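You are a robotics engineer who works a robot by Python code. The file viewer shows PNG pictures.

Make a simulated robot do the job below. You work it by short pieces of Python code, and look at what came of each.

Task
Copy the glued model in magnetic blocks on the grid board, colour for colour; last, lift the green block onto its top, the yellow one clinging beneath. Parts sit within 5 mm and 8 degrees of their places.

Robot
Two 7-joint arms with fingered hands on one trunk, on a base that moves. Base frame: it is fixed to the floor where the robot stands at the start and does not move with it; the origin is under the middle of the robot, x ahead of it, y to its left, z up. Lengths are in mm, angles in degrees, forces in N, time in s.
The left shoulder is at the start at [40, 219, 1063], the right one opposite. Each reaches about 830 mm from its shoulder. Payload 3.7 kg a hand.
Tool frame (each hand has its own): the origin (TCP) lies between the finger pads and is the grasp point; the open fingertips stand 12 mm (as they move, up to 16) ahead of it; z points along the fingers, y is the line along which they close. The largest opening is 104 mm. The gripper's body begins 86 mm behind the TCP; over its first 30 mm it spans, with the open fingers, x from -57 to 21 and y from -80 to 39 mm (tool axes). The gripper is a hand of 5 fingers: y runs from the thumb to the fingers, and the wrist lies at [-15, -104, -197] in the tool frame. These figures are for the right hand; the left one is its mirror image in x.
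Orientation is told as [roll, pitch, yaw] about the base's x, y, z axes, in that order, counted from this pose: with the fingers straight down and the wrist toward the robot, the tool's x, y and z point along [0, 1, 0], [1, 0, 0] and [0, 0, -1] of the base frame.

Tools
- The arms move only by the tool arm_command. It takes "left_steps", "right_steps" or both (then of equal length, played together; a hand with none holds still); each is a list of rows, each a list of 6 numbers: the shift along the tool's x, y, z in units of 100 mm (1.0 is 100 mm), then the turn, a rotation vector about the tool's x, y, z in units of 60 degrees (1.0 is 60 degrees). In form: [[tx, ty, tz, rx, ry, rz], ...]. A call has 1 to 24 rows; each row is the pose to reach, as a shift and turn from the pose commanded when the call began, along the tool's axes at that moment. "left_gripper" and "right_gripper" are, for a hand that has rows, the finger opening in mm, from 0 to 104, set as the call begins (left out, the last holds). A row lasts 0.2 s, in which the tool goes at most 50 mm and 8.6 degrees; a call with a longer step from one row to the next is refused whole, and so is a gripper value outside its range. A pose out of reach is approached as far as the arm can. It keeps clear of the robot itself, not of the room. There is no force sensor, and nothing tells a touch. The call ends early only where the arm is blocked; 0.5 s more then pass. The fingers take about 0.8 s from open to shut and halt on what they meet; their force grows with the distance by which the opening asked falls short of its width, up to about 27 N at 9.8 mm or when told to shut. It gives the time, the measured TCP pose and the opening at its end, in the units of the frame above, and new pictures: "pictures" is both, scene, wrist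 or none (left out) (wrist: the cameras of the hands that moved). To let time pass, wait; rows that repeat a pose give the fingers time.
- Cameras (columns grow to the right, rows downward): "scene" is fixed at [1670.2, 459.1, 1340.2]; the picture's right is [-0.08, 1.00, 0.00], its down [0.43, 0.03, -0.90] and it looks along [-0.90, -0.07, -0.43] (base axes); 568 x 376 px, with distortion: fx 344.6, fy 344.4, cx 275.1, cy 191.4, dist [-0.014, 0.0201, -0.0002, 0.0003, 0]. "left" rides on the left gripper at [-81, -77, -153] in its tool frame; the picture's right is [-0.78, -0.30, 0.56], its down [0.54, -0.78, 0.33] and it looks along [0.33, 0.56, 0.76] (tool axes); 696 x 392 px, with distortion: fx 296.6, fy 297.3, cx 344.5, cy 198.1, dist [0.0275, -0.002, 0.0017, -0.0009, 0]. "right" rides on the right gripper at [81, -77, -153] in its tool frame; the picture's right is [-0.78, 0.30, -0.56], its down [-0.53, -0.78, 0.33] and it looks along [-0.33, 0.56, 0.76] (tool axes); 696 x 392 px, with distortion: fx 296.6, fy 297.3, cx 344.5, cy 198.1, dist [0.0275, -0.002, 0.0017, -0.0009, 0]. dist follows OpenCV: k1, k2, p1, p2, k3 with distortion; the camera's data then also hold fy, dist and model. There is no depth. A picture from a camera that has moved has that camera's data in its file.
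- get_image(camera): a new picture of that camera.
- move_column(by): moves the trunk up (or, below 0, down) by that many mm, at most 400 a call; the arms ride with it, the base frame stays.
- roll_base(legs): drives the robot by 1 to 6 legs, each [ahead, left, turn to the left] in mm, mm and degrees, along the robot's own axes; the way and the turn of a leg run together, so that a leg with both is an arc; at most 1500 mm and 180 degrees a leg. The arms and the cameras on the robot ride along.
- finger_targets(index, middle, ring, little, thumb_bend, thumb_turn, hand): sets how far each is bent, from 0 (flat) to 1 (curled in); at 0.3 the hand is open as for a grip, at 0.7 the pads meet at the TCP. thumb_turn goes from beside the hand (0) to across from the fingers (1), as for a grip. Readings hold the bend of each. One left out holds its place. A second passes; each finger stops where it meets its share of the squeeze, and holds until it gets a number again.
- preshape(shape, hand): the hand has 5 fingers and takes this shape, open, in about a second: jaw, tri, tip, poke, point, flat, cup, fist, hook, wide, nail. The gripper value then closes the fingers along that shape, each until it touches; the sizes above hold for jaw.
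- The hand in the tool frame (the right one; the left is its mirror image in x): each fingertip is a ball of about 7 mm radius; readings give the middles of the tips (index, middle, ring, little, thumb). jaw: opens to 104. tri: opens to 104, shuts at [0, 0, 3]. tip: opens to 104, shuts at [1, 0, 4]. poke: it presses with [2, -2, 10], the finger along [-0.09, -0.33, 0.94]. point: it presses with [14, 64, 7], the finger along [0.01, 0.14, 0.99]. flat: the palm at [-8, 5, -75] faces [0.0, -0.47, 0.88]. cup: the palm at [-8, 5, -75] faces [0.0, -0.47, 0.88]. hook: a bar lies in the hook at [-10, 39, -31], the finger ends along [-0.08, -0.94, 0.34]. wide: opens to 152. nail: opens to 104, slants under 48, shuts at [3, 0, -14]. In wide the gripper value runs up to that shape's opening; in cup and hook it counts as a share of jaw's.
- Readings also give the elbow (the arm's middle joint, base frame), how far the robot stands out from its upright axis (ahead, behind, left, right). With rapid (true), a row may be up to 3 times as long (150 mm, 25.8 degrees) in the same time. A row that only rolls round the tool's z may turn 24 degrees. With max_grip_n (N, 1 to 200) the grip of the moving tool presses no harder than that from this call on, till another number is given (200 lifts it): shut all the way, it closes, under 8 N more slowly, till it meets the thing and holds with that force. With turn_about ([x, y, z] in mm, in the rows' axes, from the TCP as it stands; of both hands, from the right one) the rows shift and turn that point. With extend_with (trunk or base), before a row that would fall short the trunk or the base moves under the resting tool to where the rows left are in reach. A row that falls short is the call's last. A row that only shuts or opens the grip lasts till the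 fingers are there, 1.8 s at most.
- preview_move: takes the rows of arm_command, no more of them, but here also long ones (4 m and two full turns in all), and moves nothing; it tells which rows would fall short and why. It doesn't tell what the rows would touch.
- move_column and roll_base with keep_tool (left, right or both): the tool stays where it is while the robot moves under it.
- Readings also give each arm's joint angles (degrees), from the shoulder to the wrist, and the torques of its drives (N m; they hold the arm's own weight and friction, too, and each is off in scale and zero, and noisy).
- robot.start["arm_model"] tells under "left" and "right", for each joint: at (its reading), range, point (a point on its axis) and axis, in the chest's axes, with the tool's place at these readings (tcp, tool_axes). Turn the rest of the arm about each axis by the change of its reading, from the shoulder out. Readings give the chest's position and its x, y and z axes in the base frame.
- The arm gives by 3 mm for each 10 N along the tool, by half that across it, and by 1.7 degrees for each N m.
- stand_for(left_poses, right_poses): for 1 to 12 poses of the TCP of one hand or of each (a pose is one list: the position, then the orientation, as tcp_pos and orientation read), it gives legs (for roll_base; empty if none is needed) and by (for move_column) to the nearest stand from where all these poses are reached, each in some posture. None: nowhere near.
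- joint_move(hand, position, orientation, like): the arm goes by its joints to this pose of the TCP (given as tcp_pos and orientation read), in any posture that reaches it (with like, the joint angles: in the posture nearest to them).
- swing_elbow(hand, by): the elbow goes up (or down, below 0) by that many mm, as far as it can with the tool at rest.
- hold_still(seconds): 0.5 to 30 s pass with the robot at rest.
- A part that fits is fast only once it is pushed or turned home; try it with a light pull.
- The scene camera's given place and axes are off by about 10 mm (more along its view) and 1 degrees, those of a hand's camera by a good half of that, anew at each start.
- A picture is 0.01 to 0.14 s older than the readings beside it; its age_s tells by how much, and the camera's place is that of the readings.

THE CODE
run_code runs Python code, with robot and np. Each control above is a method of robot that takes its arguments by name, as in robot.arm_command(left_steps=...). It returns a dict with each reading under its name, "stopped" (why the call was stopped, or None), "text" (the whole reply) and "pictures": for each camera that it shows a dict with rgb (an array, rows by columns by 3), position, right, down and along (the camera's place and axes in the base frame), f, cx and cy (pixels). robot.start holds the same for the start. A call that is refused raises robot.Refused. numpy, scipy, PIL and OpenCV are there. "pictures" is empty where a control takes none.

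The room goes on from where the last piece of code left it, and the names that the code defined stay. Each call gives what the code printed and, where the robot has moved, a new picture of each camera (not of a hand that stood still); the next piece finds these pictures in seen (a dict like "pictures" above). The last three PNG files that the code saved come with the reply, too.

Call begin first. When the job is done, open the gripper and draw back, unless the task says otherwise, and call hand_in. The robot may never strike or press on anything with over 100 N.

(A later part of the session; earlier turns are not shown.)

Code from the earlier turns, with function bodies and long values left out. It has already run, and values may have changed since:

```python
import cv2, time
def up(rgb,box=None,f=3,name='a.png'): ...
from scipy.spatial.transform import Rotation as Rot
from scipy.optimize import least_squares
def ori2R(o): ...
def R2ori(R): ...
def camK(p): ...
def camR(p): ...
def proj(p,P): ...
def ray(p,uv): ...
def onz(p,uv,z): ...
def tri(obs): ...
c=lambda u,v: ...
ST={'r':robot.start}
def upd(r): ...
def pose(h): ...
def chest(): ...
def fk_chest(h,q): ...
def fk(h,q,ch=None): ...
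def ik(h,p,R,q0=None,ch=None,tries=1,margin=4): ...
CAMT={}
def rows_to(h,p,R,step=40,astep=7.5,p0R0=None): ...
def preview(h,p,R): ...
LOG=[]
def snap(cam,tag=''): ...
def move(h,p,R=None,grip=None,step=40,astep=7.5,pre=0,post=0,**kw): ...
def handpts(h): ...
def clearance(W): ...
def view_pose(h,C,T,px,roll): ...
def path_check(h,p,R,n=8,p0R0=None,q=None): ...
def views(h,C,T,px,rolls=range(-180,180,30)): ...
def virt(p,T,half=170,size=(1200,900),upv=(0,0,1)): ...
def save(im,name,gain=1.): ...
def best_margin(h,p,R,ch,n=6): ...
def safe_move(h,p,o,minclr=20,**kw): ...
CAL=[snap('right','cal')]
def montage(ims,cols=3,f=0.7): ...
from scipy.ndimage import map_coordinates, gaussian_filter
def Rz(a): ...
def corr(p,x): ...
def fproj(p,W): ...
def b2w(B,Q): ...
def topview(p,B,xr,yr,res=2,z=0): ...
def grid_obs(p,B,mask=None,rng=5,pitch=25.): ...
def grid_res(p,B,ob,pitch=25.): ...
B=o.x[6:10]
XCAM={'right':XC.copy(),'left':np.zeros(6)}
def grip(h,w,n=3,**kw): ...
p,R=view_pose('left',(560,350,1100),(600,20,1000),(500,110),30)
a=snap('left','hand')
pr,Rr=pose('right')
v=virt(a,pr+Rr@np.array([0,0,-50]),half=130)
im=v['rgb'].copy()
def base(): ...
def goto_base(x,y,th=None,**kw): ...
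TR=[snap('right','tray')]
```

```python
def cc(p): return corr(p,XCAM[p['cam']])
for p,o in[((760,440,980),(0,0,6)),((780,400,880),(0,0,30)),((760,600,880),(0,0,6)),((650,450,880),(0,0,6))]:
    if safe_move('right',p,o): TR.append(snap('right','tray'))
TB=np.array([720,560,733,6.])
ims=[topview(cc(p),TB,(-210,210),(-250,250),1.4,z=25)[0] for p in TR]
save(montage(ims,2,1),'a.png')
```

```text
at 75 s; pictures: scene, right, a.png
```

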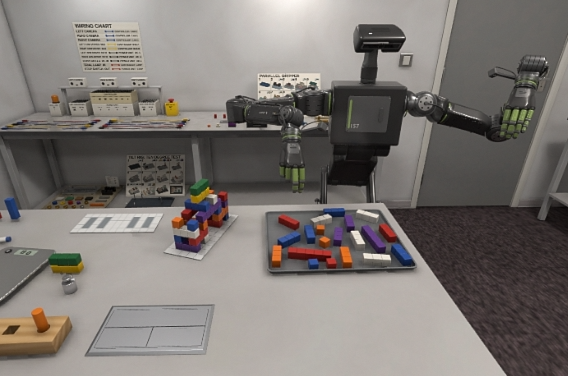

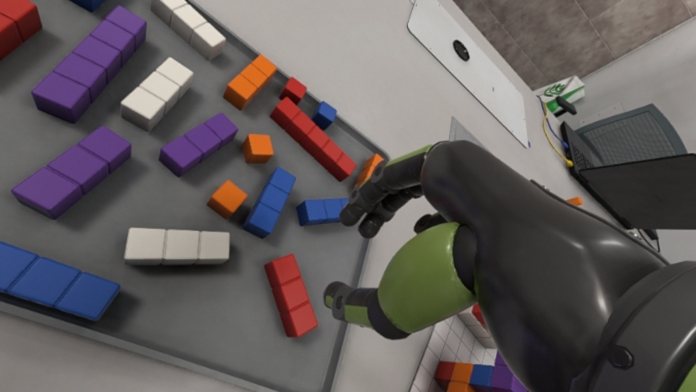

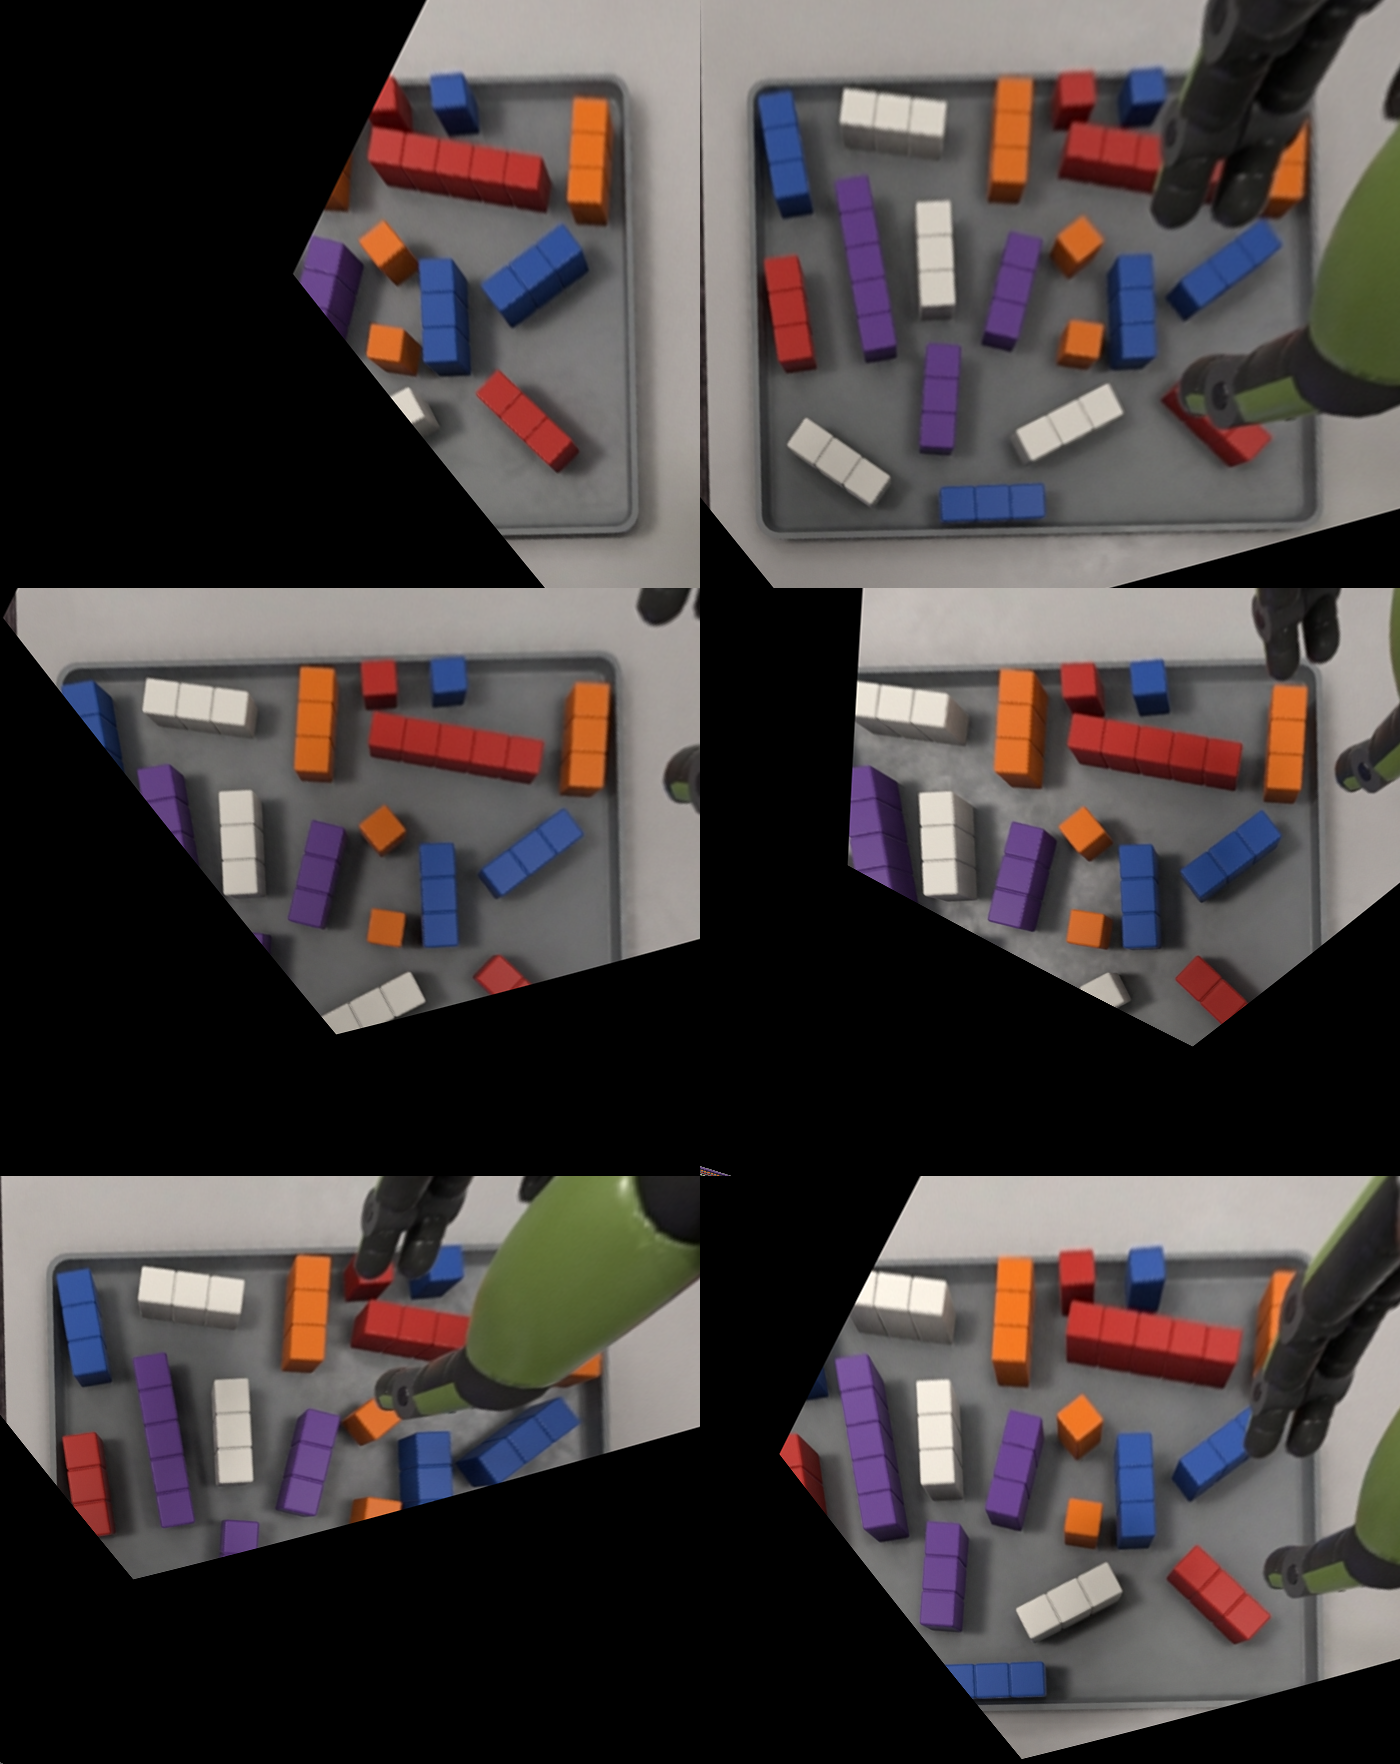

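```python
import itertools
def mk(col,n,c,yaw): return dict(col=col,n=n,c=np.array(c,float),R=Rz(yaw))
def half(b): return np.array([12.5*b['n'],12.5,12.5])
def byaw(b): return np.degrees(np.arctan2(b['R'][1,0],b['R'][0,0]))
def hit_box(C,W,b,grow=0.):
    o=(C-b['c'])@b['R']; d=(W-C)@b['R']; h=half(b)+grow
    with np.errstate(divide='ignore',invalid='ignore'):
        t1=(-h-o)/d;t2=(h-o)/d
    tn=np.minimum(t1,t2).max(-1);tf=np.maximum(t1,t2).min(-1)
    return (tn<tf)&(tn<0.995)&(tf>0)
def edge_pts(p,b,sp=3.,rr=1.0):
    h=half(b); o=(p['position']-b['c'])@b['R']; Q=[];D=[];S=[]
    for ax in range(3):
        a1,a2=[k for k in range(3) if k!=ax]
        for s1,s2 in itertools.product((-1,1),(-1,1)):
            v1=o[a1]*s1>h[a1]; v2=o[a2]*s2>h[a2]
            if not(v1 or v2): continue
            q=np.zeros(3);q[a1]=s1*(h[a1]-rr);q[a2]=s2*(h[a2]-rr); e=np.eye(3)[ax]
            dg=np.zeros(3);dg[a1]=s1;dg[a2]=s2;dg/=2**.5
            if v1!=v2:
                nn=np.cross(e,o-q);nn/=np.linalg.norm(nn);nn*=np.sign(nn@dg)
            else:
                nn=dg; w=o-q; w=w/np.linalg.norm(w)
                if min(w[a1]*s1,w[a2]*s2)<0.15: continue
            q=q+nn*rr
            for t in np.arange(-h[ax]+3.5,h[ax]-3,sp):
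                Q.append(q+e*t);D.append(e);S.append(v1!=v2)
    return np.array(Q),np.array(D),np.array(S)
def colclass(rgb):
    rgb=np.asarray(rgb,float);r,g,b=rgb[...,0],rgb[...,1],rgb[...,2];mx=rgb.max(-1)+1e-6;mn=rgb.min(-1);s=(mx-mn)/mx
    return dict(red=(s>.45)&(r>=mx-1)&(g<.42*r),orange=(s>.5)&(r>=mx-1)&(g>.33*r)&(g<.68*r),blue=(s>.35)&(b>=mx-1)&(g>r),purple=(s>.28)&(b>=mx-8)&(r>g),
      white=(s<.22)&(mx>85),green=(s>.35)&(g>=mx-1)&(b>.85*r),yellow=(s>.5)&(g>.62*r)&(r>=mx-1))
def edge_obs(p,b,others=(),rng=4,mask=None):
    Q,D,S=edge_pts(p,b); W=Q@b['R'].T+b['c']; ok=((W-p['position'])@p['along']>30)
    for ob in others: ok&=~hit_box(p['position'],W,ob,0.6)
    uv=fproj(p,W);tg=fproj(p,W+D@b['R'].T)-uv;tg/=np.linalg.norm(tg,axis=1)[:,None];nr=np.c_[-tg[:,1],tg[:,0]]
    cen=fproj(p,b['c']); nr*=np.sign(((uv-cen)*nr).sum(1)+1e-9)[:,None]
    ok&=(uv[:,0]>rng+3)&(uv[:,0]<692-rng)&(uv[:,1]>rng+3)&(uv[:,1]<388-rng)
    if mask is not None: ok&=~(mask[np.clip(uv[:,1],0,391).astype(int),np.clip(uv[:,0],0,695).astype(int)]>0)
    Q,S,uv,tg,nr=Q[ok],S[ok],uv[ok],tg[ok],nr[ok]
    if not len(Q): return None
    t=np.arange(-rng-2,rng+2.01,.5); g=p['rgb'].astype(float)
    U=uv[:,None,None]+t[None,:,None,None]*nr[:,None,None]+np.array([-1,0,1.])[None,None,:,None]*tg[:,None,None]
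    pr=np.stack([map_coordinates(g[...,k],[U[...,1],U[...,0]],order=1).mean(2) for k in range(3)],-1)
    gr=np.linalg.norm(pr[:,4:]-pr[:,:-4],axis=2)[:,2:-2]; tt=t[4:-4]
    cl=colclass(pr)[b['col']]; ins=cl[:,:-8]; out=cl[:,8:]
    w=gr*np.exp(-(tt/rng)**2*.5)*ins*np.where(S[:,None],1,out)
    k=w.argmax(1);i=np.arange(len(k)); good=(k>0)&(k<len(tt)-1)&(w[i,k]>10); k=np.clip(k,1,len(tt)-2)
    a_,b_,c_=gr[i,k-1],gr[i,k],gr[i,k+1]; good&=(b_>=a_)&(b_>=c_)
    off=tt[k]+.5*(a_-c_)/(2*(a_-2*b_+c_)-1e-9)
    return Q[good],(uv+off[:,None]*nr)[good],nr[good]
def fit_block(ps,b,others=(),dof=(0,1,5),rngs=(6,4,2.5,2),masks=None,prior=None):
    b=dict(b);dof=list(dof);b0=dict(b)
    for rng in rngs:
        obs=[(p,edge_obs(p,b,others,rng,None if masks is None else masks[i])) for i,p in enumerate(ps)]; obs=[(p,o) for p,o in obs if o is not None and len(o[0])>3]
        if not obs: b['q']=(0,9); return b
        def ap(x):
            y=np.zeros(6);y[dof]=x; return b['c']+y[:3],Rot.from_rotvec(np.radians(y[3:])).as_matrix()@b['R']
        def f(x):
            c,R=ap(x); r=[((fproj(p,Q@R.T+c)-uv)*nr).sum(1) for p,(Q,uv,nr) in obs]
            if prior is not None: r.append(np.r_[c-b0['c'],np.degrees(Rot.from_matrix(R@b0['R'].T).as_rotvec())]*prior)
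            return np.concatenate(r+[x*.01])
        o=least_squares(f,np.zeros(len(dof)),loss='cauchy',f_scale=max(.5,rng/5)); b['c'],b['R']=ap(o.x)
    b['q']=(len(o.fun),round(float(np.median(abs(o.fun))),2)); return b
def draw(v,bs,col=(0,255,0),im=None):
    im=v['rgb'].copy() if im is None else im
    for b in bs:
        Q,D,S=edge_pts(v,b,sp=2.,rr=0.5); W=Q@b['R'].T+b['c']; ok=np.ones(len(W),bool)
        for ob in bs:
            if ob is not b: ok&=~hit_box(v['position'],W,ob,-0.7)
        for u in fproj(v,W[ok]):
            if abs(u).max()<5000: cv2.circle(im,(int(round(u[0])),int(round(u[1]))),1,col,-1)
    return im
init=dict(blueA=('blue',3,(75,93),(90,196)),whiteA=('white',3,(143,105),(245,115)),orangeA=('orange',3,(315,78),(307,181)),redc=('red',1,(375,73),(377,107)),bluec=('blue',1,(445,70),(448,104)),
 red5=('red',5,(371,141),(541,170)),orangeB=('orange',3,(592,96),(584,199)),purple5=('purple',5,(152,177),(177,348)),whiteB=('white',3,(233,201),(236,305)),purpleA=('purple',3,(329,236),(307,337)),
 orangec1=('orange',1,(371,229),(393,253)),orangec2=('orange',1,(388,322),(386,356)),blueB=('blue',3,(437,255),(440,358)),blueC=('blue',3,(490,294),(572,235)),redA=('red',3,(82,257),(97,361)),
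 purpleB=('purple',3,(243,345),(238,449)),whiteC=('white',3,(97,433),(181,492)),whiteD=('white',3,(322,447),(414,400)),redB=('red',3,(481,384),(558,454)),blueD=('blue',3,(240,503),(343,501)))
BL={}
for k,(col,n,a_,b_) in init.items():
    A,B_=[b2w(TB,[210-q[1]/1.4,250-q[0]/1.4,12.5]) for q in(a_,b_)]
    BL[k]=mk(col,n,(A+B_)/2,np.degrees(np.arctan2(*(A-B_)[1::-1])))
HM2=np.zeros((392,696),'u1')
cv2.fillPoly(HM2,[np.array([(318,300),(328,277),(375,280),(385,245),(355,240),(335,225),(345,190),(380,155),(450,135),(520,165),(696,250),(696,392),(500,392),(470,315),(400,345)])],1)
ps=[cc(p) for p in TR]
for k in BL:
    BL[k]=fit_block(ps,BL[k],[BL[j] for j in BL if j!=k],dof=(0,1,2,5),masks=[HM2]*len(ps)); print(k,BL[k]['c'],round(byaw(BL[k]),1),BL[k]['q'])
save(draw(virt(ps[1],(720,560,750),half=240,size=(1400,1000)),list(BL.values())),'a.png')
```

```text
blueA [808.3 763.5 739.9] 15.8 (139, 0.48)
whiteA [837.5 686.3 743.7] 88.0 (228, 0.22)
orangeA [834.2 599.7 743.3] 2.2 (272, 0.29)
redc [868.7 556.  743.9] 8.9 (129, 0.29)
bluec [875.2 506.5 745. ] 10.4 (185, 0.43)
red5 [828.  496.3 743.6] 86.0 (455, 0.21)
orangeB [841.5 401.9 747.2] 2.0 (216, 0.33)
purple5 [728.6 694.6 743.7] 15.7 (315, 0.47)
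whiteB [740.5 645.6 742.5] 8.6 (195, 0.42)
purpleA [723.7 587.1 743.9] -7.8 (355, 0.34)
orangec1 [761.6 542.8 743.4] 43.2 (174, 0.43)
orangec2 [689.8 532.5 744.5] -4.0 (172, 0.33)
blueB [717.4 497.5 744.8] 7.9 (309, 0.41)
blueC [755.8 433.  743.8] 132.9 (357, 0.41)
redA [690.  747.4 743.5] 14.3 (82, 0.27)
purpleB [639.3 631.5 745.1] 2.2 (143, 0.25)
whiteC [592.1 702.4 722.7] 61.1 (56, 0.3)
whiteD [629.3 536.7 746.1] 123.6 (107, 0.26)
redB [646.9 428.2 745.2] 52.2 (159, 0.36)
blueD [566.4 586.2 745.6] 97.9 (62, 0.07)
at 75 s; pictures: a.png
```

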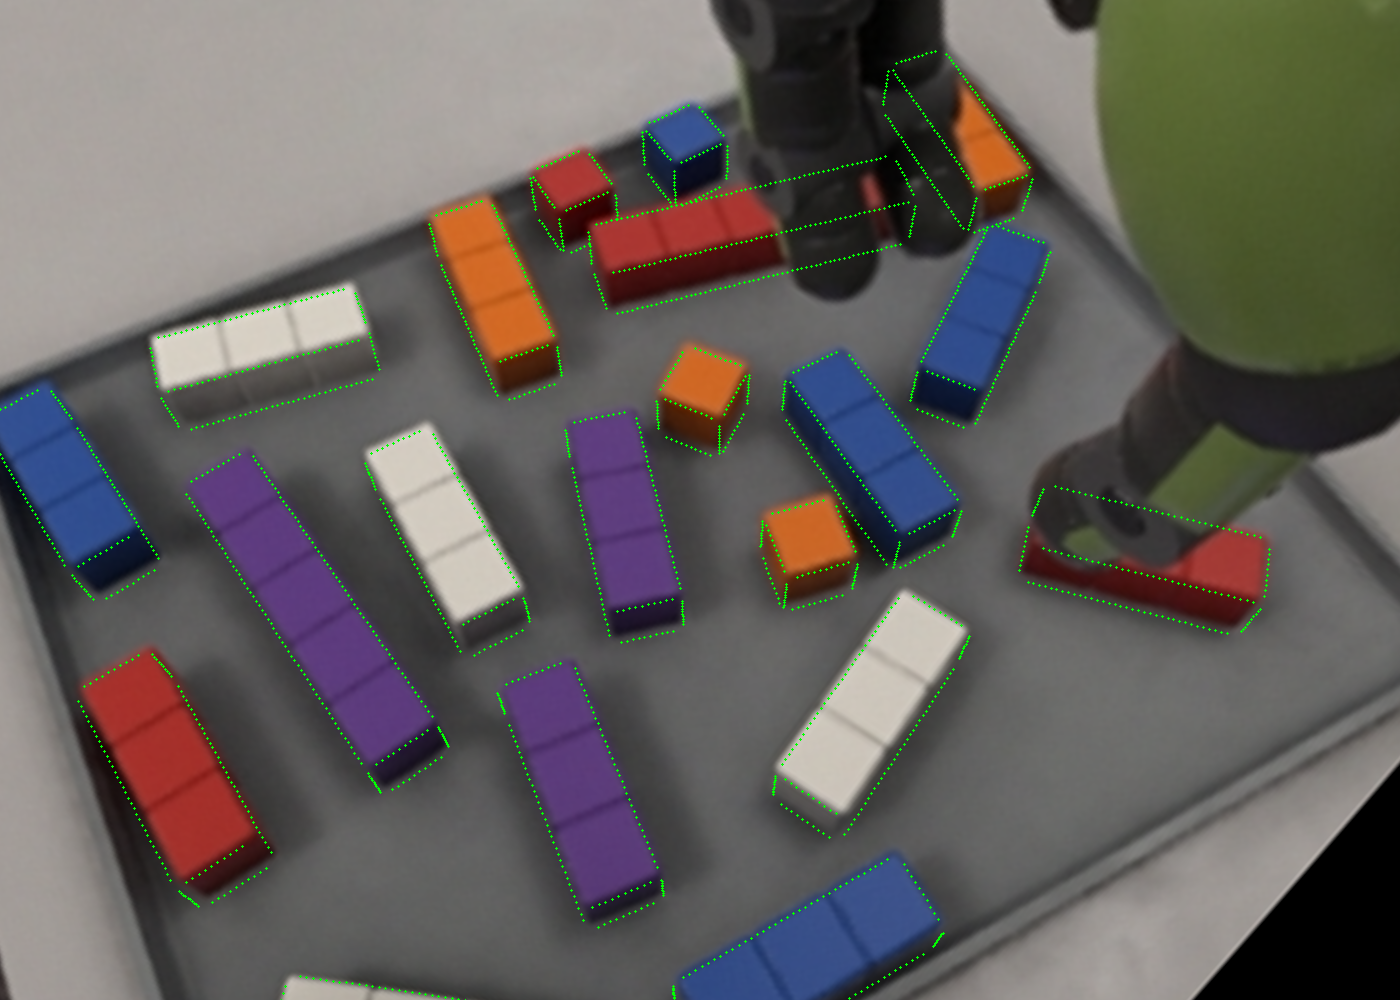

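```python
# plan in board frame: name, colour, n, X, Y, layer, along
PLAN=[('purple',3,0,-100,0,0),('white',3,0,-50,0,0),('red',3,0,50,0,0),('blue',3,0,100,0,0),
('blue',3,-25,-75,1,90),('red',3,25,-75,1,90),('white',3,-25,75,1,90),('orange',3,25,75,1,90),
('white',3,0,-100,2,0),('orange',3,0,-50,2,0),('blue',3,0,50,2,0),('purple',3,0,100,2,0),
('orange',1,-25,-100,3,0),('blue',1,25,-100,3,0),('orange',1,-25,100,3,0),('red',1,25,100,3,0),
('red',5,-25,0,3,90),('purple',5,25,0,3,90),('blue',3,0,-25,4,0),('white',3,0,25,4,0),('yellow',3,0,0,5,90),('green',3,0,0,6,90)]
def plan_block(e,B): return mk(e[0],e[1],b2w(B,[e[2],e[3],12.5+25*e[4]]),B[3]+e[5])
RGB=dict(red=(200,30,30),orange=(240,120,20),blue=(30,70,190),purple=(110,50,160),white=(235,235,225),green=(30,130,60),yellow=(230,190,10))
def render(v,bs):
    H,Wd=v['rgb'].shape[:2]; u,w=np.meshgrid(np.arange(Wd),np.arange(H))
    d=((u-v['cx'])/v['f'])[...,None]*v['right']+((w-v['cy'])/v['fy'])[...,None]*v['down']+v['along']
    zb=np.full((H,Wd),1e9);im=np.full((H,Wd,3),128,'u1')
    for b in bs:
        o=(v['position']-b['c'])@b['R'];dd=d@b['R'];h=half(b)-.3
        t1=(-h-o)/dd;t2=(h-o)/dd;tm=np.minimum(t1,t2);tn=tm.max(-1);tf=np.maximum(t1,t2).min(-1)
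        m=(tn<tf)&(tn<zb);zb[m]=tn[m];im[m]=(np.array(RGB[b['col']])[None]*np.array([.6,.8,1])[tm.argmax(-1)[m]][:,None])
    return im
def fit_group(ps,ents,B0,dof=(0,1,2,3),rngs=(8,5,3,2),masks=None):
    B0=np.array(B0,float);dof=list(dof)
    for rng in rngs:
        bs=[plan_block(e,B0) for e in ents];obs=[]
        for i,p in enumerate(ps):
            for e,b in zip(ents,bs):
                o=edge_obs(p,b,[x for x in bs if x is not b],rng,None if masks is None else masks[i])
                if o is not None and len(o[0]): obs.append((p,(o[0]@b['R'].T+b['c']-B0[:3])@Rz(B0[3]),o[1],o[2]))
        def f(x):
            Bx=B0.copy();Bx[dof]+=x
            return np.concatenate([((fproj(p,b2w(Bx,Q))-uv)*nr).sum(1) for p,Q,uv,nr in obs])
        o=least_squares(f,np.zeros(len(dof)),loss='cauchy',f_scale=1.);B0[dof]+=o.x
    return B0,len(o.fun),np.median(abs(o.fun))
m3=[p for p in LOG if p['tag']=='m3'][0]
cs=onz(cc(CAL[0]),[(43,92),(260,97)],733.7);print(cs)
dv=cs[1]-cs[0];yw=np.degrees(np.arctan2(dv[1],dv[0]))+90
MB=np.r_[(cs[0]+cs[1])/2+Rz(yw)@np.array([62.5,0,0]),yw];print(MB)
MB,n,e=fit_group([cc(m3),cc(CAL[0]),cc(CAL[6])],PLAN,MB);print(MB,n,e)
MBL=[plan_block(e,MB) for e in PLAN]
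hand=[p for p in LOG if p['tag']=='hand'][0];m4=[p for p in LOG if p['tag']=='m4'][0]
ims=[]
for p in(m3,m4,CAL[6],TR[0]):
    v=virt(cc(p),MB[:3]+[0,0,70],half=150,size=(500,400)); ims+= [v['rgb'],render(v,MBL)]
save(np.vstack([np.hstack(ims[0:4]),np.hstack(ims[4:])]),'a.png')
```

```text
[[564.5 119.9 733.7]
 [828.   59.6 733.7]]
[710.2 150.7 733.7  77.1]
[712.9 153.6 733.4  76.9] 1475 0.40068559202931464
at 75 s; pictures: a.png
```

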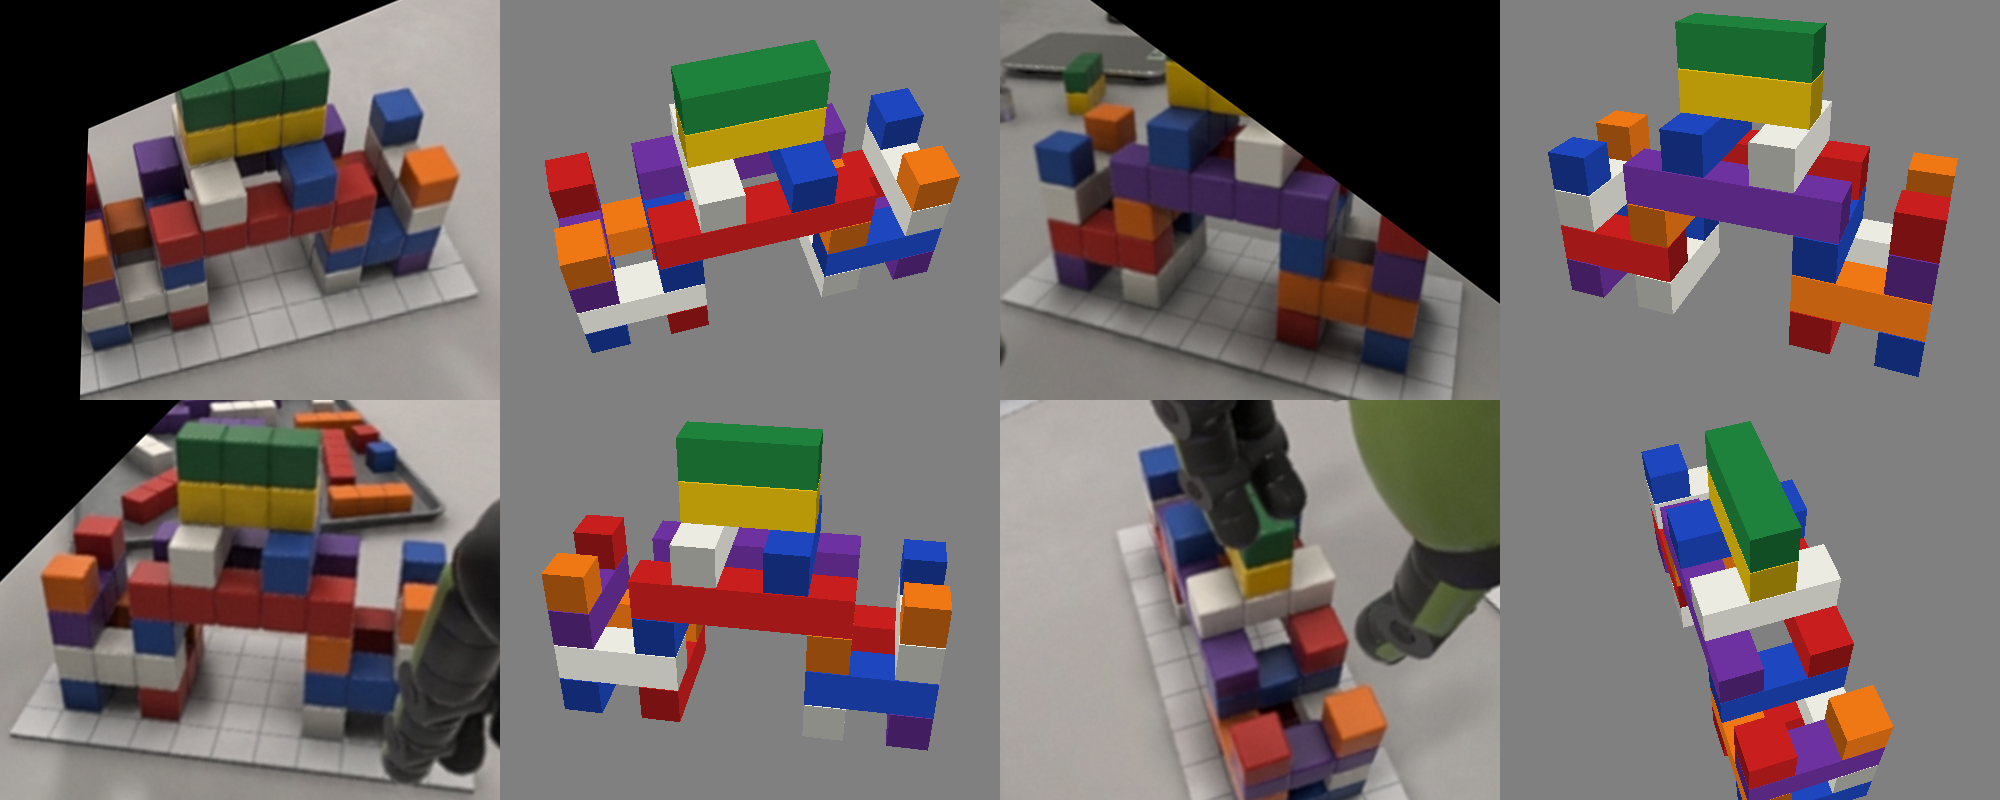

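```python
def rect_dist(Q,b):
    q=(Q-b['c'])@b['R']; d=np.abs(q[:,:2])-half(b)[:2]
    return np.linalg.norm(np.maximum(d,0),axis=1)+np.minimum(d.max(1),0)
def finger_clear(k,yaw,w=38,dx=0,shape='tri'):
    b=BL[k];R=ori2R((0,0,yaw)); xs=17 if shape=='tri' else 9
    F=[[x,y,0] for x in np.linspace(-xs,xs,7) for y in np.linspace(w/2,w/2+7.5+18,6)]
    T=[[x,-y,0] for x in np.linspace(-9,9,4) for y in np.linspace(w/2,w/2+7.5+13,6)]
    out=[]
    for S_ in(F,T):
        W=(np.array(S_)+[dx,0,0])@R.T+b['c']; out.append(min([(round(float(rect_dist(W,BL[j]).min())),j) for j in BL if j!=k] or [(99,'')]))
    return out
def wrap(a,c=40): return (a-c+90)%180-90+c
for k in BL:
    y=wrap(byaw(BL[k])+90); print(k,round(y),finger_clear(k,y))
Cs=[(ori2R(p['right_orientation']).T@(p['position']-p['right_tcp_pos']),ori2R(p['right_orientation']).T@camR(p)) for p in LOG if p['cam']=='right']
CAMT['right']=(np.mean([c[0] for c in Cs],0),Rot.from_matrix(np.array([c[1] for c in Cs])).mean().as_matrix());print(CAMT['right'][0],np.std([c[0] for c in Cs],0))
b=BL['purpleB'];y=wrap(byaw(b)+90)
safe_move('right',(b['c'][0],b['c'][1],830),(0,0,y))
a=snap('right');print(ST['r']['right_joint angles'],ST['r']['right_elbow'])
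b2=fit_block([cc(a)],b,[BL[j] for j in BL if j!='purpleB'],masks=[HM2]);print(b2['c'],byaw(b2),b2['q'])
save(draw(virt(cc(a),b['c'],half=100,size=(900,700)),[b2]),'a.png')
```

```text
blueA 106 [(54, 'purple5'), (4, 'whiteA')]
whiteA -2 [(54, 'orangeA'), (7, 'purple5')]
orangeA 92 [(4, 'whiteA'), (1, 'red5')]
redc 99 [(-11, 'orangeA'), (-2, 'bluec')]
bluec 100 [(-7, 'redc'), (30, 'red5')]
red5 -4 [(-10, 'bluec'), (32, 'blueB')]
orangeB 92 [(-11, 'red5'), (50, 'red5')]
purple5 106 [(3, 'redA'), (-3, 'whiteB')]
whiteB 99 [(-8, 'purple5'), (7, 'purpleA')]
purpleA 82 [(-5, 'whiteB'), (8, 'orangec2')]
orangec1 -47 [(10, 'blueB'), (-6, 'purpleA')]
orangec2 86 [(1, 'purpleA'), (-10, 'blueB')]
blueB 98 [(-7, 'orangec2'), (-2, 'blueC')]
blueC 43 [(12, 'red5'), (55, 'redB')]
redA 104 [(58, 'whiteC'), (9, 'purple5')]
purpleB 92 [(14, 'purple5'), (21, 'whiteD')]
whiteC -29 [(23, 'purpleB'), (68, 'purpleB')]
whiteD 34 [(3, 'orangec2'), (28, 'blueD')]
redB -38 [(47, 'blueC'), (43, 'whiteD')]
blueD 8 [(4, 'whiteD'), (51, 'whiteD')]
[  81.2  -77.3 -152.3] [1.  0.7 0.7]
[77.4, 39.3, -78.6, 90.9, 106.6, -66.6, -46.7] [456.0, 315.2, 1010.5]
[640.2 630.1 745.1] 1.8488151559072046 (64, 0.21)
at 78 s; pictures: scene, right, a.png
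```

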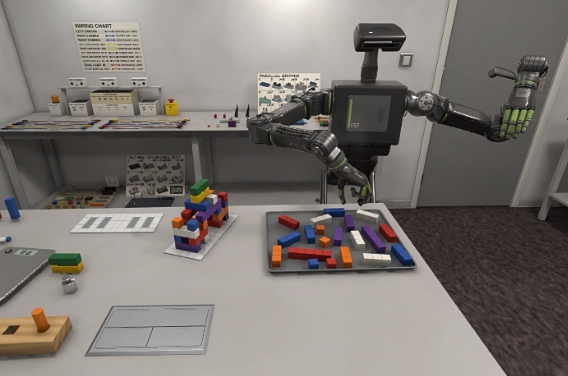

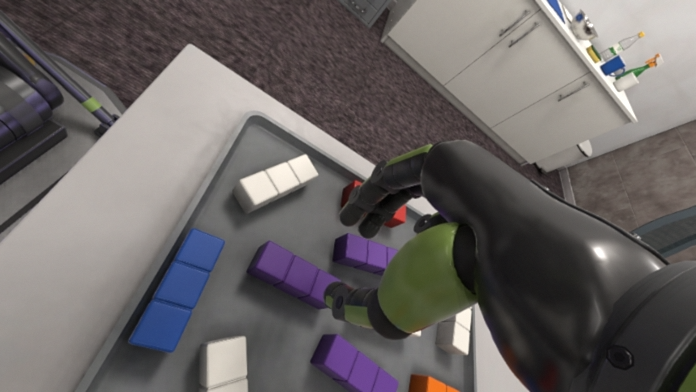

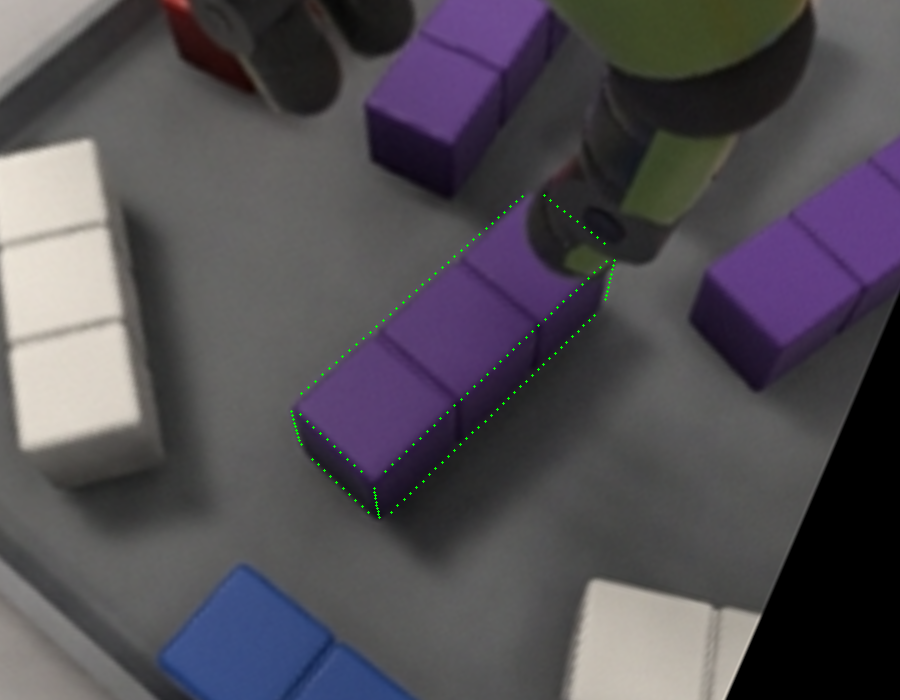

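```python
def tc(p,tool=False):
    h=p['cam']; P_,R=(np.zeros(3),np.eye(3)) if tool else (np.array(p[h+'_tcp_pos'],float),ori2R(p[h+'_orientation']))
    q=dict(p);q['position']=P_+R@CAMT[h][0];q['right'],q['down'],q['along']=(R@CAMT[h][1]).T
    return corr(q,XCAM[h])
def others(k): return [BL[j] for j in BL if j!=k]
k='purpleB'
b2=fit_block([tc(a)],b,others(k),masks=[HM2]);print(b2['c'],byaw(b2),b2['q'])
y=wrap(byaw(b2)+90)
move('right',(b2['c'][0],b2['c'][1],780),ori2R((0,0,y)),step=25)
a=snap('right');b2=fit_block([tc(a)],b2,others(k),masks=[HM2],rngs=(4,3,2));print(b2['c'],byaw(b2),b2['q'],pose('right')[0])
move('right',(b2['c'][0],b2['c'][1],752),ori2R((0,0,y)),step=12)
a1=snap('right');print(pose('right')[0],ST['r']['right_fingertips'])
save(draw(virt(tc(a1),b2['c'],half=80,size=(900,700)),[b2]),'a.png')
```

```text
[640.9 630.6 745.1] 1.8559465920696403 (66, 0.24)
[641.4 630.4 745.1] 1.816304611644442 (45, 0.16) [642.5 631.3 779.4]
[640.8 629.1 751.8] [[9.0, 25.4, 3.8], [-8.5, 25.9, 4.1], [-24.4, -7.4, -54.6], [-36.4, -8.5, -61.0], [1.2, -26.7, 3.8]]
at 80 s; pictures: scene, right, a.png
```

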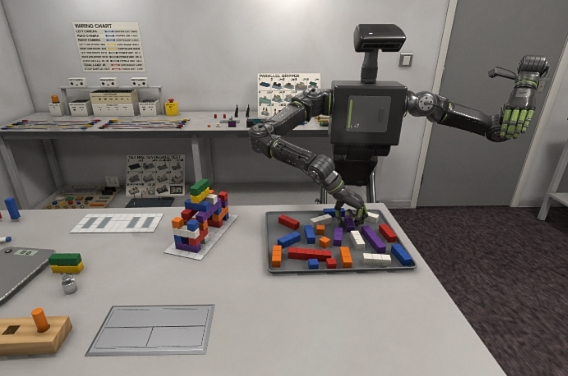

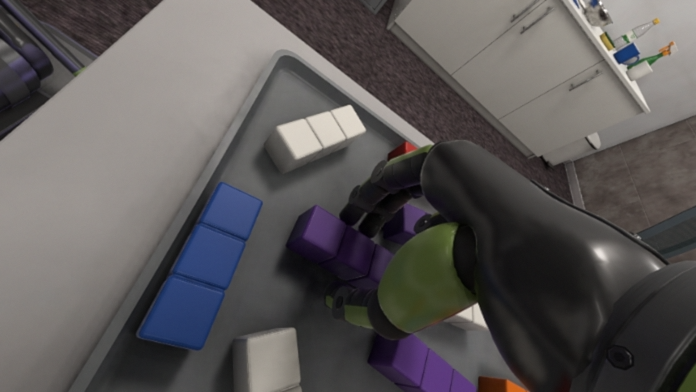

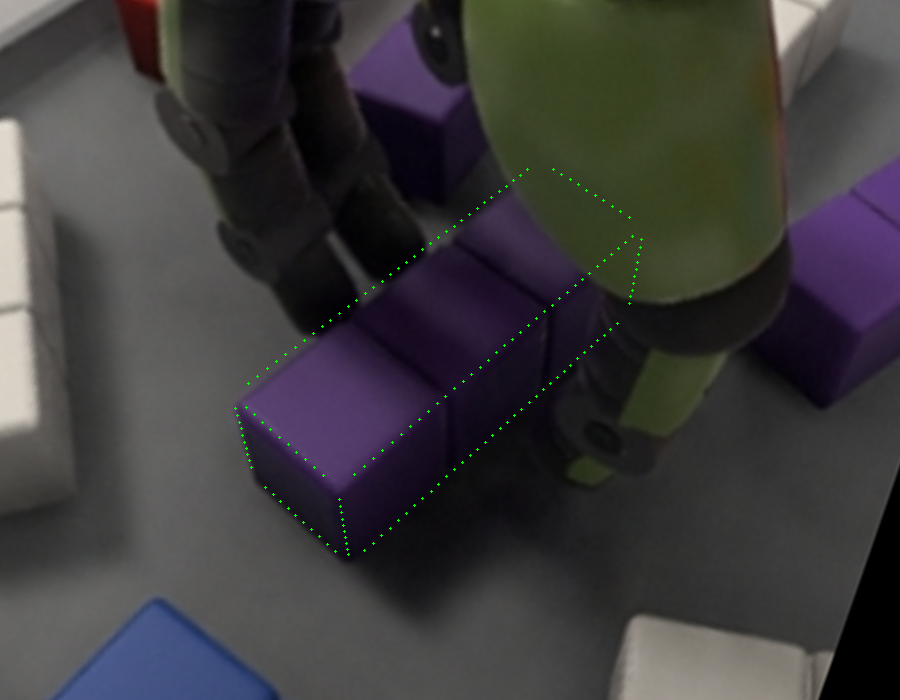

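```python
def rel(h,dw,dyaw=0.,step=10,**kw):
    p,R=pose(h); return move(h,p+np.array(dw,float),Rz(dyaw)@R,step=step,**kw)
r=grip('right',0,n=1,max_grip_n=10);print(r['right_gripper_width'],r['right_fingertips'],r['right_bend'])
rel('right',(0,0,30),step=8); r=rel('right',(0,0,70),step=25);print(r['right_gripper_width'],r['right_fingertips'])
a=snap('right')
def handmask(p):
    g=p['rgb'].astype(int); mx=g.max(2);mn=g.min(2)
    green=(g[...,1]>=mx-1)&(g[...,0]>g[...,2]+12)
    m=((((mx-mn)<14)&(mx<75))|green)&(cv2.dilate(HM2,np.ones((25,25),'u1'))>0)
    m=cv2.morphologyEx(m.astype('u1'),cv2.MORPH_OPEN,np.ones((3,3),'u1'))
    return m
HM3=np.zeros((392,696),'u1')
cv2.fillPoly(HM3,[np.array([(324,292),(332,268),(374,277),(384,252),(400,236),(440,220),(450,135),(520,165),(696,250),(696,392),(500,392),(470,315),(400,345),(335,318)])],1)
cv2.fillPoly(HM3,[np.array([(334,228),(345,195),(380,155),(450,135),(440,225),(395,232),(375,255),(355,247)])],1)
def inhand(p,col,n,b0=None,dof=(0,1,2,3,4,5)):
    b0=b0 or dict(col=col,n=n,c=np.array([0,0,7.5]),R=np.eye(3))
    return fit_block([tc(p,True)],b0,dof=dof,masks=[HM3],prior=np.array([.1,.3,.3,.1,.1,.1]))
def show(b): return f"c {b['c']} rot {np.degrees(Rot.from_matrix(b['R']).as_rotvec())} q {b.get('q')}"
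H=inhand(a,'purple',3);print(show(H))
save(draw(virt(tc(a,True),H['c'],half=70,size=(900,700),upv=(0,0,-1)),[H]),'a.png',1.3)
```

```text
21.2 [[8.2, 18.1, 4.0], [-8.8, 17.9, 4.5], [-25.6, -7.3, -61.3], [-36.0, -7.9, -67.3], [0.0, -18.4, 3.0]] [0.62, 0.62, 0.99, 1.0, 0.62, 1.0]
21.8 [[8.2, 18.1, 4.0], [-8.8, 17.9, 4.5], [-24.9, -5.3, -66.0], [-37.2, -5.8, -70.7], [0.0, -18.4, 3.0]]
c [-1.4  1.6 12.5] rot [ 1.1  1.9 -0.9] q (53, 0.11)
at 83 s; pictures: scene, right, a.png
```

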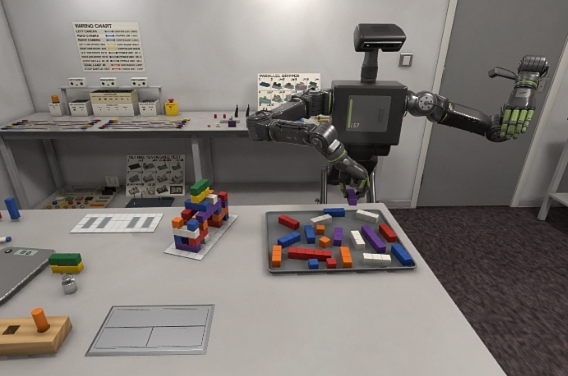

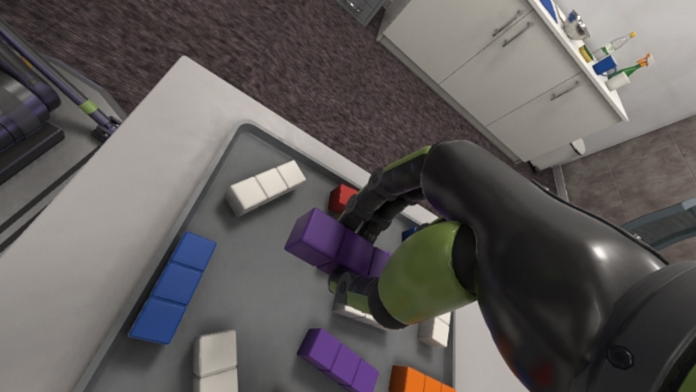

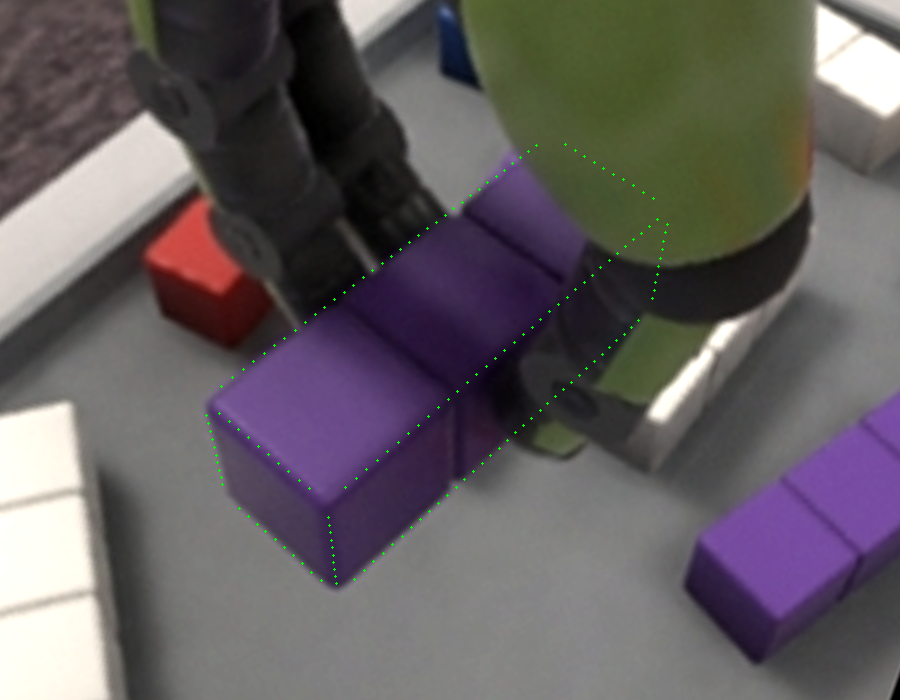

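```python
SHR=0.
def half(b): return np.array([12.5*b['n'],12.5,12.5])-SHR
ps=[tc(p) for p in TR]
for SHR in(0,.2,.4,.6):
    out=[fit_block(ps,BL[k],others(k),dof=(0,1,2,5),masks=[HM2]*len(ps),rngs=(3,2)) for k in('whiteA','orangeA','red5','purple5','whiteB','purpleA','blueB','blueC','orangec1','redB')]
    H=inhand(a,'purple',3)
    print(SHR,np.mean([o['q'][1] for o in out]).round(3),np.array([o['c'][2] for o in out]),show(H))
    # single views, free z
    print('   single',np.array([np.median([fit_block([p],BL[k],others(k),dof=(0,1,2,5),masks=[HM2],rngs=(3,2))['c'][2] for k in ks]) for p,ks in[(ps[3],('orangeA','red5','blueB','blueC')),(ps[5],('purpleA','redB','purpleB','purple5'))]]))
SHR=0
```

```text
0 0.326 [745.1 745.7 744.2 745.3 745.2 744.  744.9 744.  743.8 745.1] c [-1.4  1.6 12.5] rot [ 1.1  1.9 -0.9] q (53, 0.11)
   single [739.5 740.4]
0.2 0.282 [745.3 746.  744.7 745.1 745.6 744.4 744.4 744.  744.6 745.5] c [-0.2 -0.   9.2] rot [ 0.8  1.9 -0.9] q (46, 0.08)
   single [742.2 743.1]
0.4 0.272 [745.7 746.1 745.2 745.2 746.  745.  744.6 744.  745.  745.7] c [ 0.6 -0.9  7.6] rot [ 1.1  2.  -1.1] q (49, 0.1)
   single [745. 746.]
0.6 0.284 [745.5 745.9 745.2 745.1 745.7 744.6 745.2 743.6 744.2 745.9] c [ 1.6 -2.1  5.3] rot [ 1.2  2.2 -1.2] q (47, 0.12)
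   single [747.7 749. ]
at 83 s; pictures: none, as the robot has not moved
```

```python
SHR=.35
for k in BL:
    BL[k]['c'][2]=745.3
    BL[k]=fit_block(ps,BL[k],others(k),masks=[HM2]*len(ps),rngs=(8,5,3,2) if k in('whiteC','blueA') else (3,2))
print('pre-grasp',show(inhand(a1,'purple',3)));H=inhand(a,'purple',3);print(show(H))
del BL['purpleB']
def transit_up():
    p,R=pose('right'); move('right',(p[0],p[1],max(p[2],900)),R)
    bb=base(); t=np.r_[bb[:2],0]+Rz(bb[2])@np.array([450,-150,1000.])
    return t
t=transit_up(); move('right',t,ori2R((0,0,96)))
idx=0;T=plan_block(PLAN[idx],B)
goto_base(T['c'][0]-480,T['c'][1]+130,0)
print(pose('right')[0],show(inhand(snap('right'),'purple',3)))
Rg=ori2R((0,0,B[3]+90))
safe_move('right',T['c']+[0,0,7.5+60],Rg)
a=snap('right');H=inhand(a,'purple',3);print(show(H))
```

```text
pre-grasp c [0.8 0.6 6.2] rot [-0.2  0.9 -0.7] q (42, 0.08)
c [ 0.4 -0.7  8.1] rot [ 1.1  2.  -0.9] q (46, 0.08)
base [ 211.4 -127.3    0.5] out [529.0, 397.0, 589.0, 510.0]
[ 662.6 -277.9  999. ] c [-0.2 -0.2  9.4] rot [ 2.4 -0.2 -0.5] q (40, 0.05)
c [-0.3 -0.3  9.4] rot [ 1.8  0.2 -1.1] q (41, 0.06)
at 92 s; pictures: scene, right, left
```

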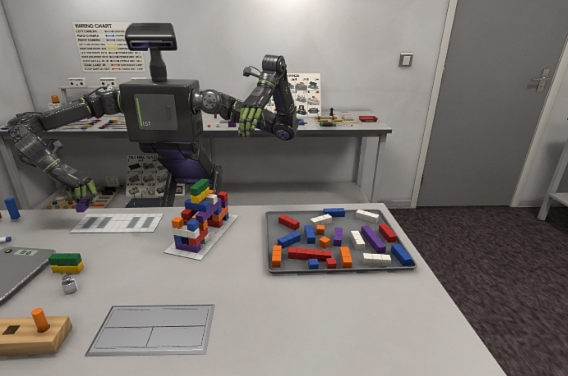

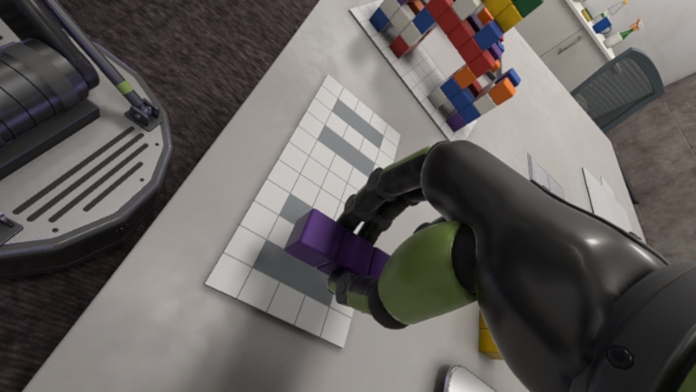

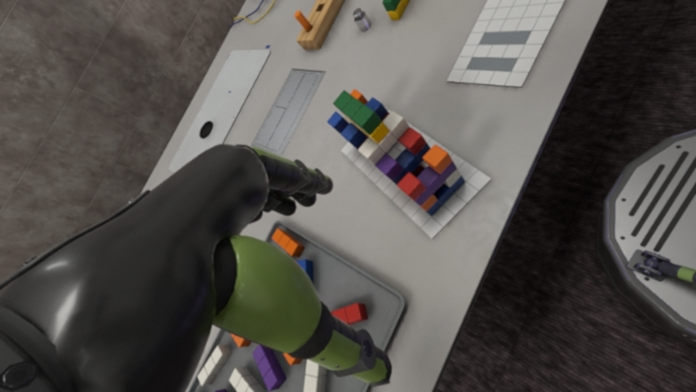

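```python
PLACED=[]
def box_mask(p,bs,grow=2.):
    m=np.zeros((392,696),'u1')
    for b in bs:
        Q=np.array(list(itertools.product((-1,1),repeat=3)))*(half(b)+grow); W=Q@b['R'].T+b['c']
        if ((W-p['position'])@p['along']).min()<20: continue
        cv2.fillConvexPoly(m,cv2.convexHull(np.clip(fproj(p,W),-2000,2000).astype('i4')),1)
    return m
def inhand(p,col,n,b0=None,dof=(0,1,2,3,4,5),oth=()):
    b0=b0 or dict(col=col,n=n,c=np.array([0,-.2,7.5]),R=np.eye(3))
    return fit_block([tc(p,True)],b0,oth,dof=dof,masks=[HM3],prior=np.array([.1,1.,.7,.3,.3,.3]))
def toworld(p,H):
    P_,R=np.array(p['right_tcp_pos'],float),ori2R(p['right_orientation']); b=dict(H);b['c']=P_+R@H['c'];b['R']=R@H['R'];return b
def fit_board(p,extra=(),B0=None):
    q=tc(p); Bx=(B if B0 is None else B0).copy()
    m=cv2.dilate(HM3|HM2,np.ones((5,5),'u1'))|box_mask(q,list(extra)+PLACED)
    for rng in(4,2.5):
        ob=grid_obs(q,Bx,mask=m,rng=rng)
        if len(ob)<6: return Bx,0,9
        o=least_squares(lambda x:np.r_[grid_res(q,x,ob),(x-B)*[.05,.05,.3,.5]],Bx,loss='soft_l1',f_scale=.3);Bx=o.x
    return Bx,(int((ob[:,0]==0).sum()),int((ob[:,0]==1).sum())),round(float(np.median(abs(o.fun))),2)
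def inB(b,Bx):
    R=Rz(Bx[3]).T@b['R']; return (b['c']-Bx[:3])@Rz(Bx[3]),(np.degrees(np.arctan2(R[1,0],R[0,0]))+45)%180-45
def align(idx,hover,H0=None,doit=True,step=12):
    e=PLAN[idx]; a=snap('right'); H=inhand(a,e[0],e[1],H0); W=toworld(a,H)
    Bx,n,q=fit_board(a,[W]); T=plan_block(e,Bx); c,yw=inB(W,Bx)
    dy=(byaw(T)-byaw(W)+45)%90-45
    print(' hand',show(H),'| board',Bx-B,n,q,'| off',c-[e[2],e[3],12.25+25*e[4]],round(-dy,1))
    if doit:
        p,R=pose('right'); yw=R2ori(R)[2]+dy; Rn=ori2R((0,0,yw))
        move('right',T['c']+[0,0,hover-.25]-Rn@H['c'],Rn,step=step)
    return a,H,W,Bx
a,H,W,Bx=align(0,8)
a,H,W,Bx=align(0,8,doit=False)
save(draw(virt(tc(a),W['c'],half=80,size=(900,700)),[plan_block(PLAN[0],Bx)],(255,0,0)),'a.png',1.3)
```

```text
hand c [-0.3 -0.4  9.4] rot [ 1.8  0.1 -0.8] q (43, 0.09) | board [ 1.  -1.6  1.1 -0.1] (19, 15) 0.04 | off [-0.6  0.4 57.5] 0.8
 hand c [ 0.2 -1.4  7.5] rot [ 2.3  0.1 -1.1] q (37, 0.06) | board [ 0.6 -2.7  1.1  0. ] (16, 15) 0.06 | off [-0.6 -1.1  8.5] 0.4
at 94 s; pictures: scene, right, a.png
```

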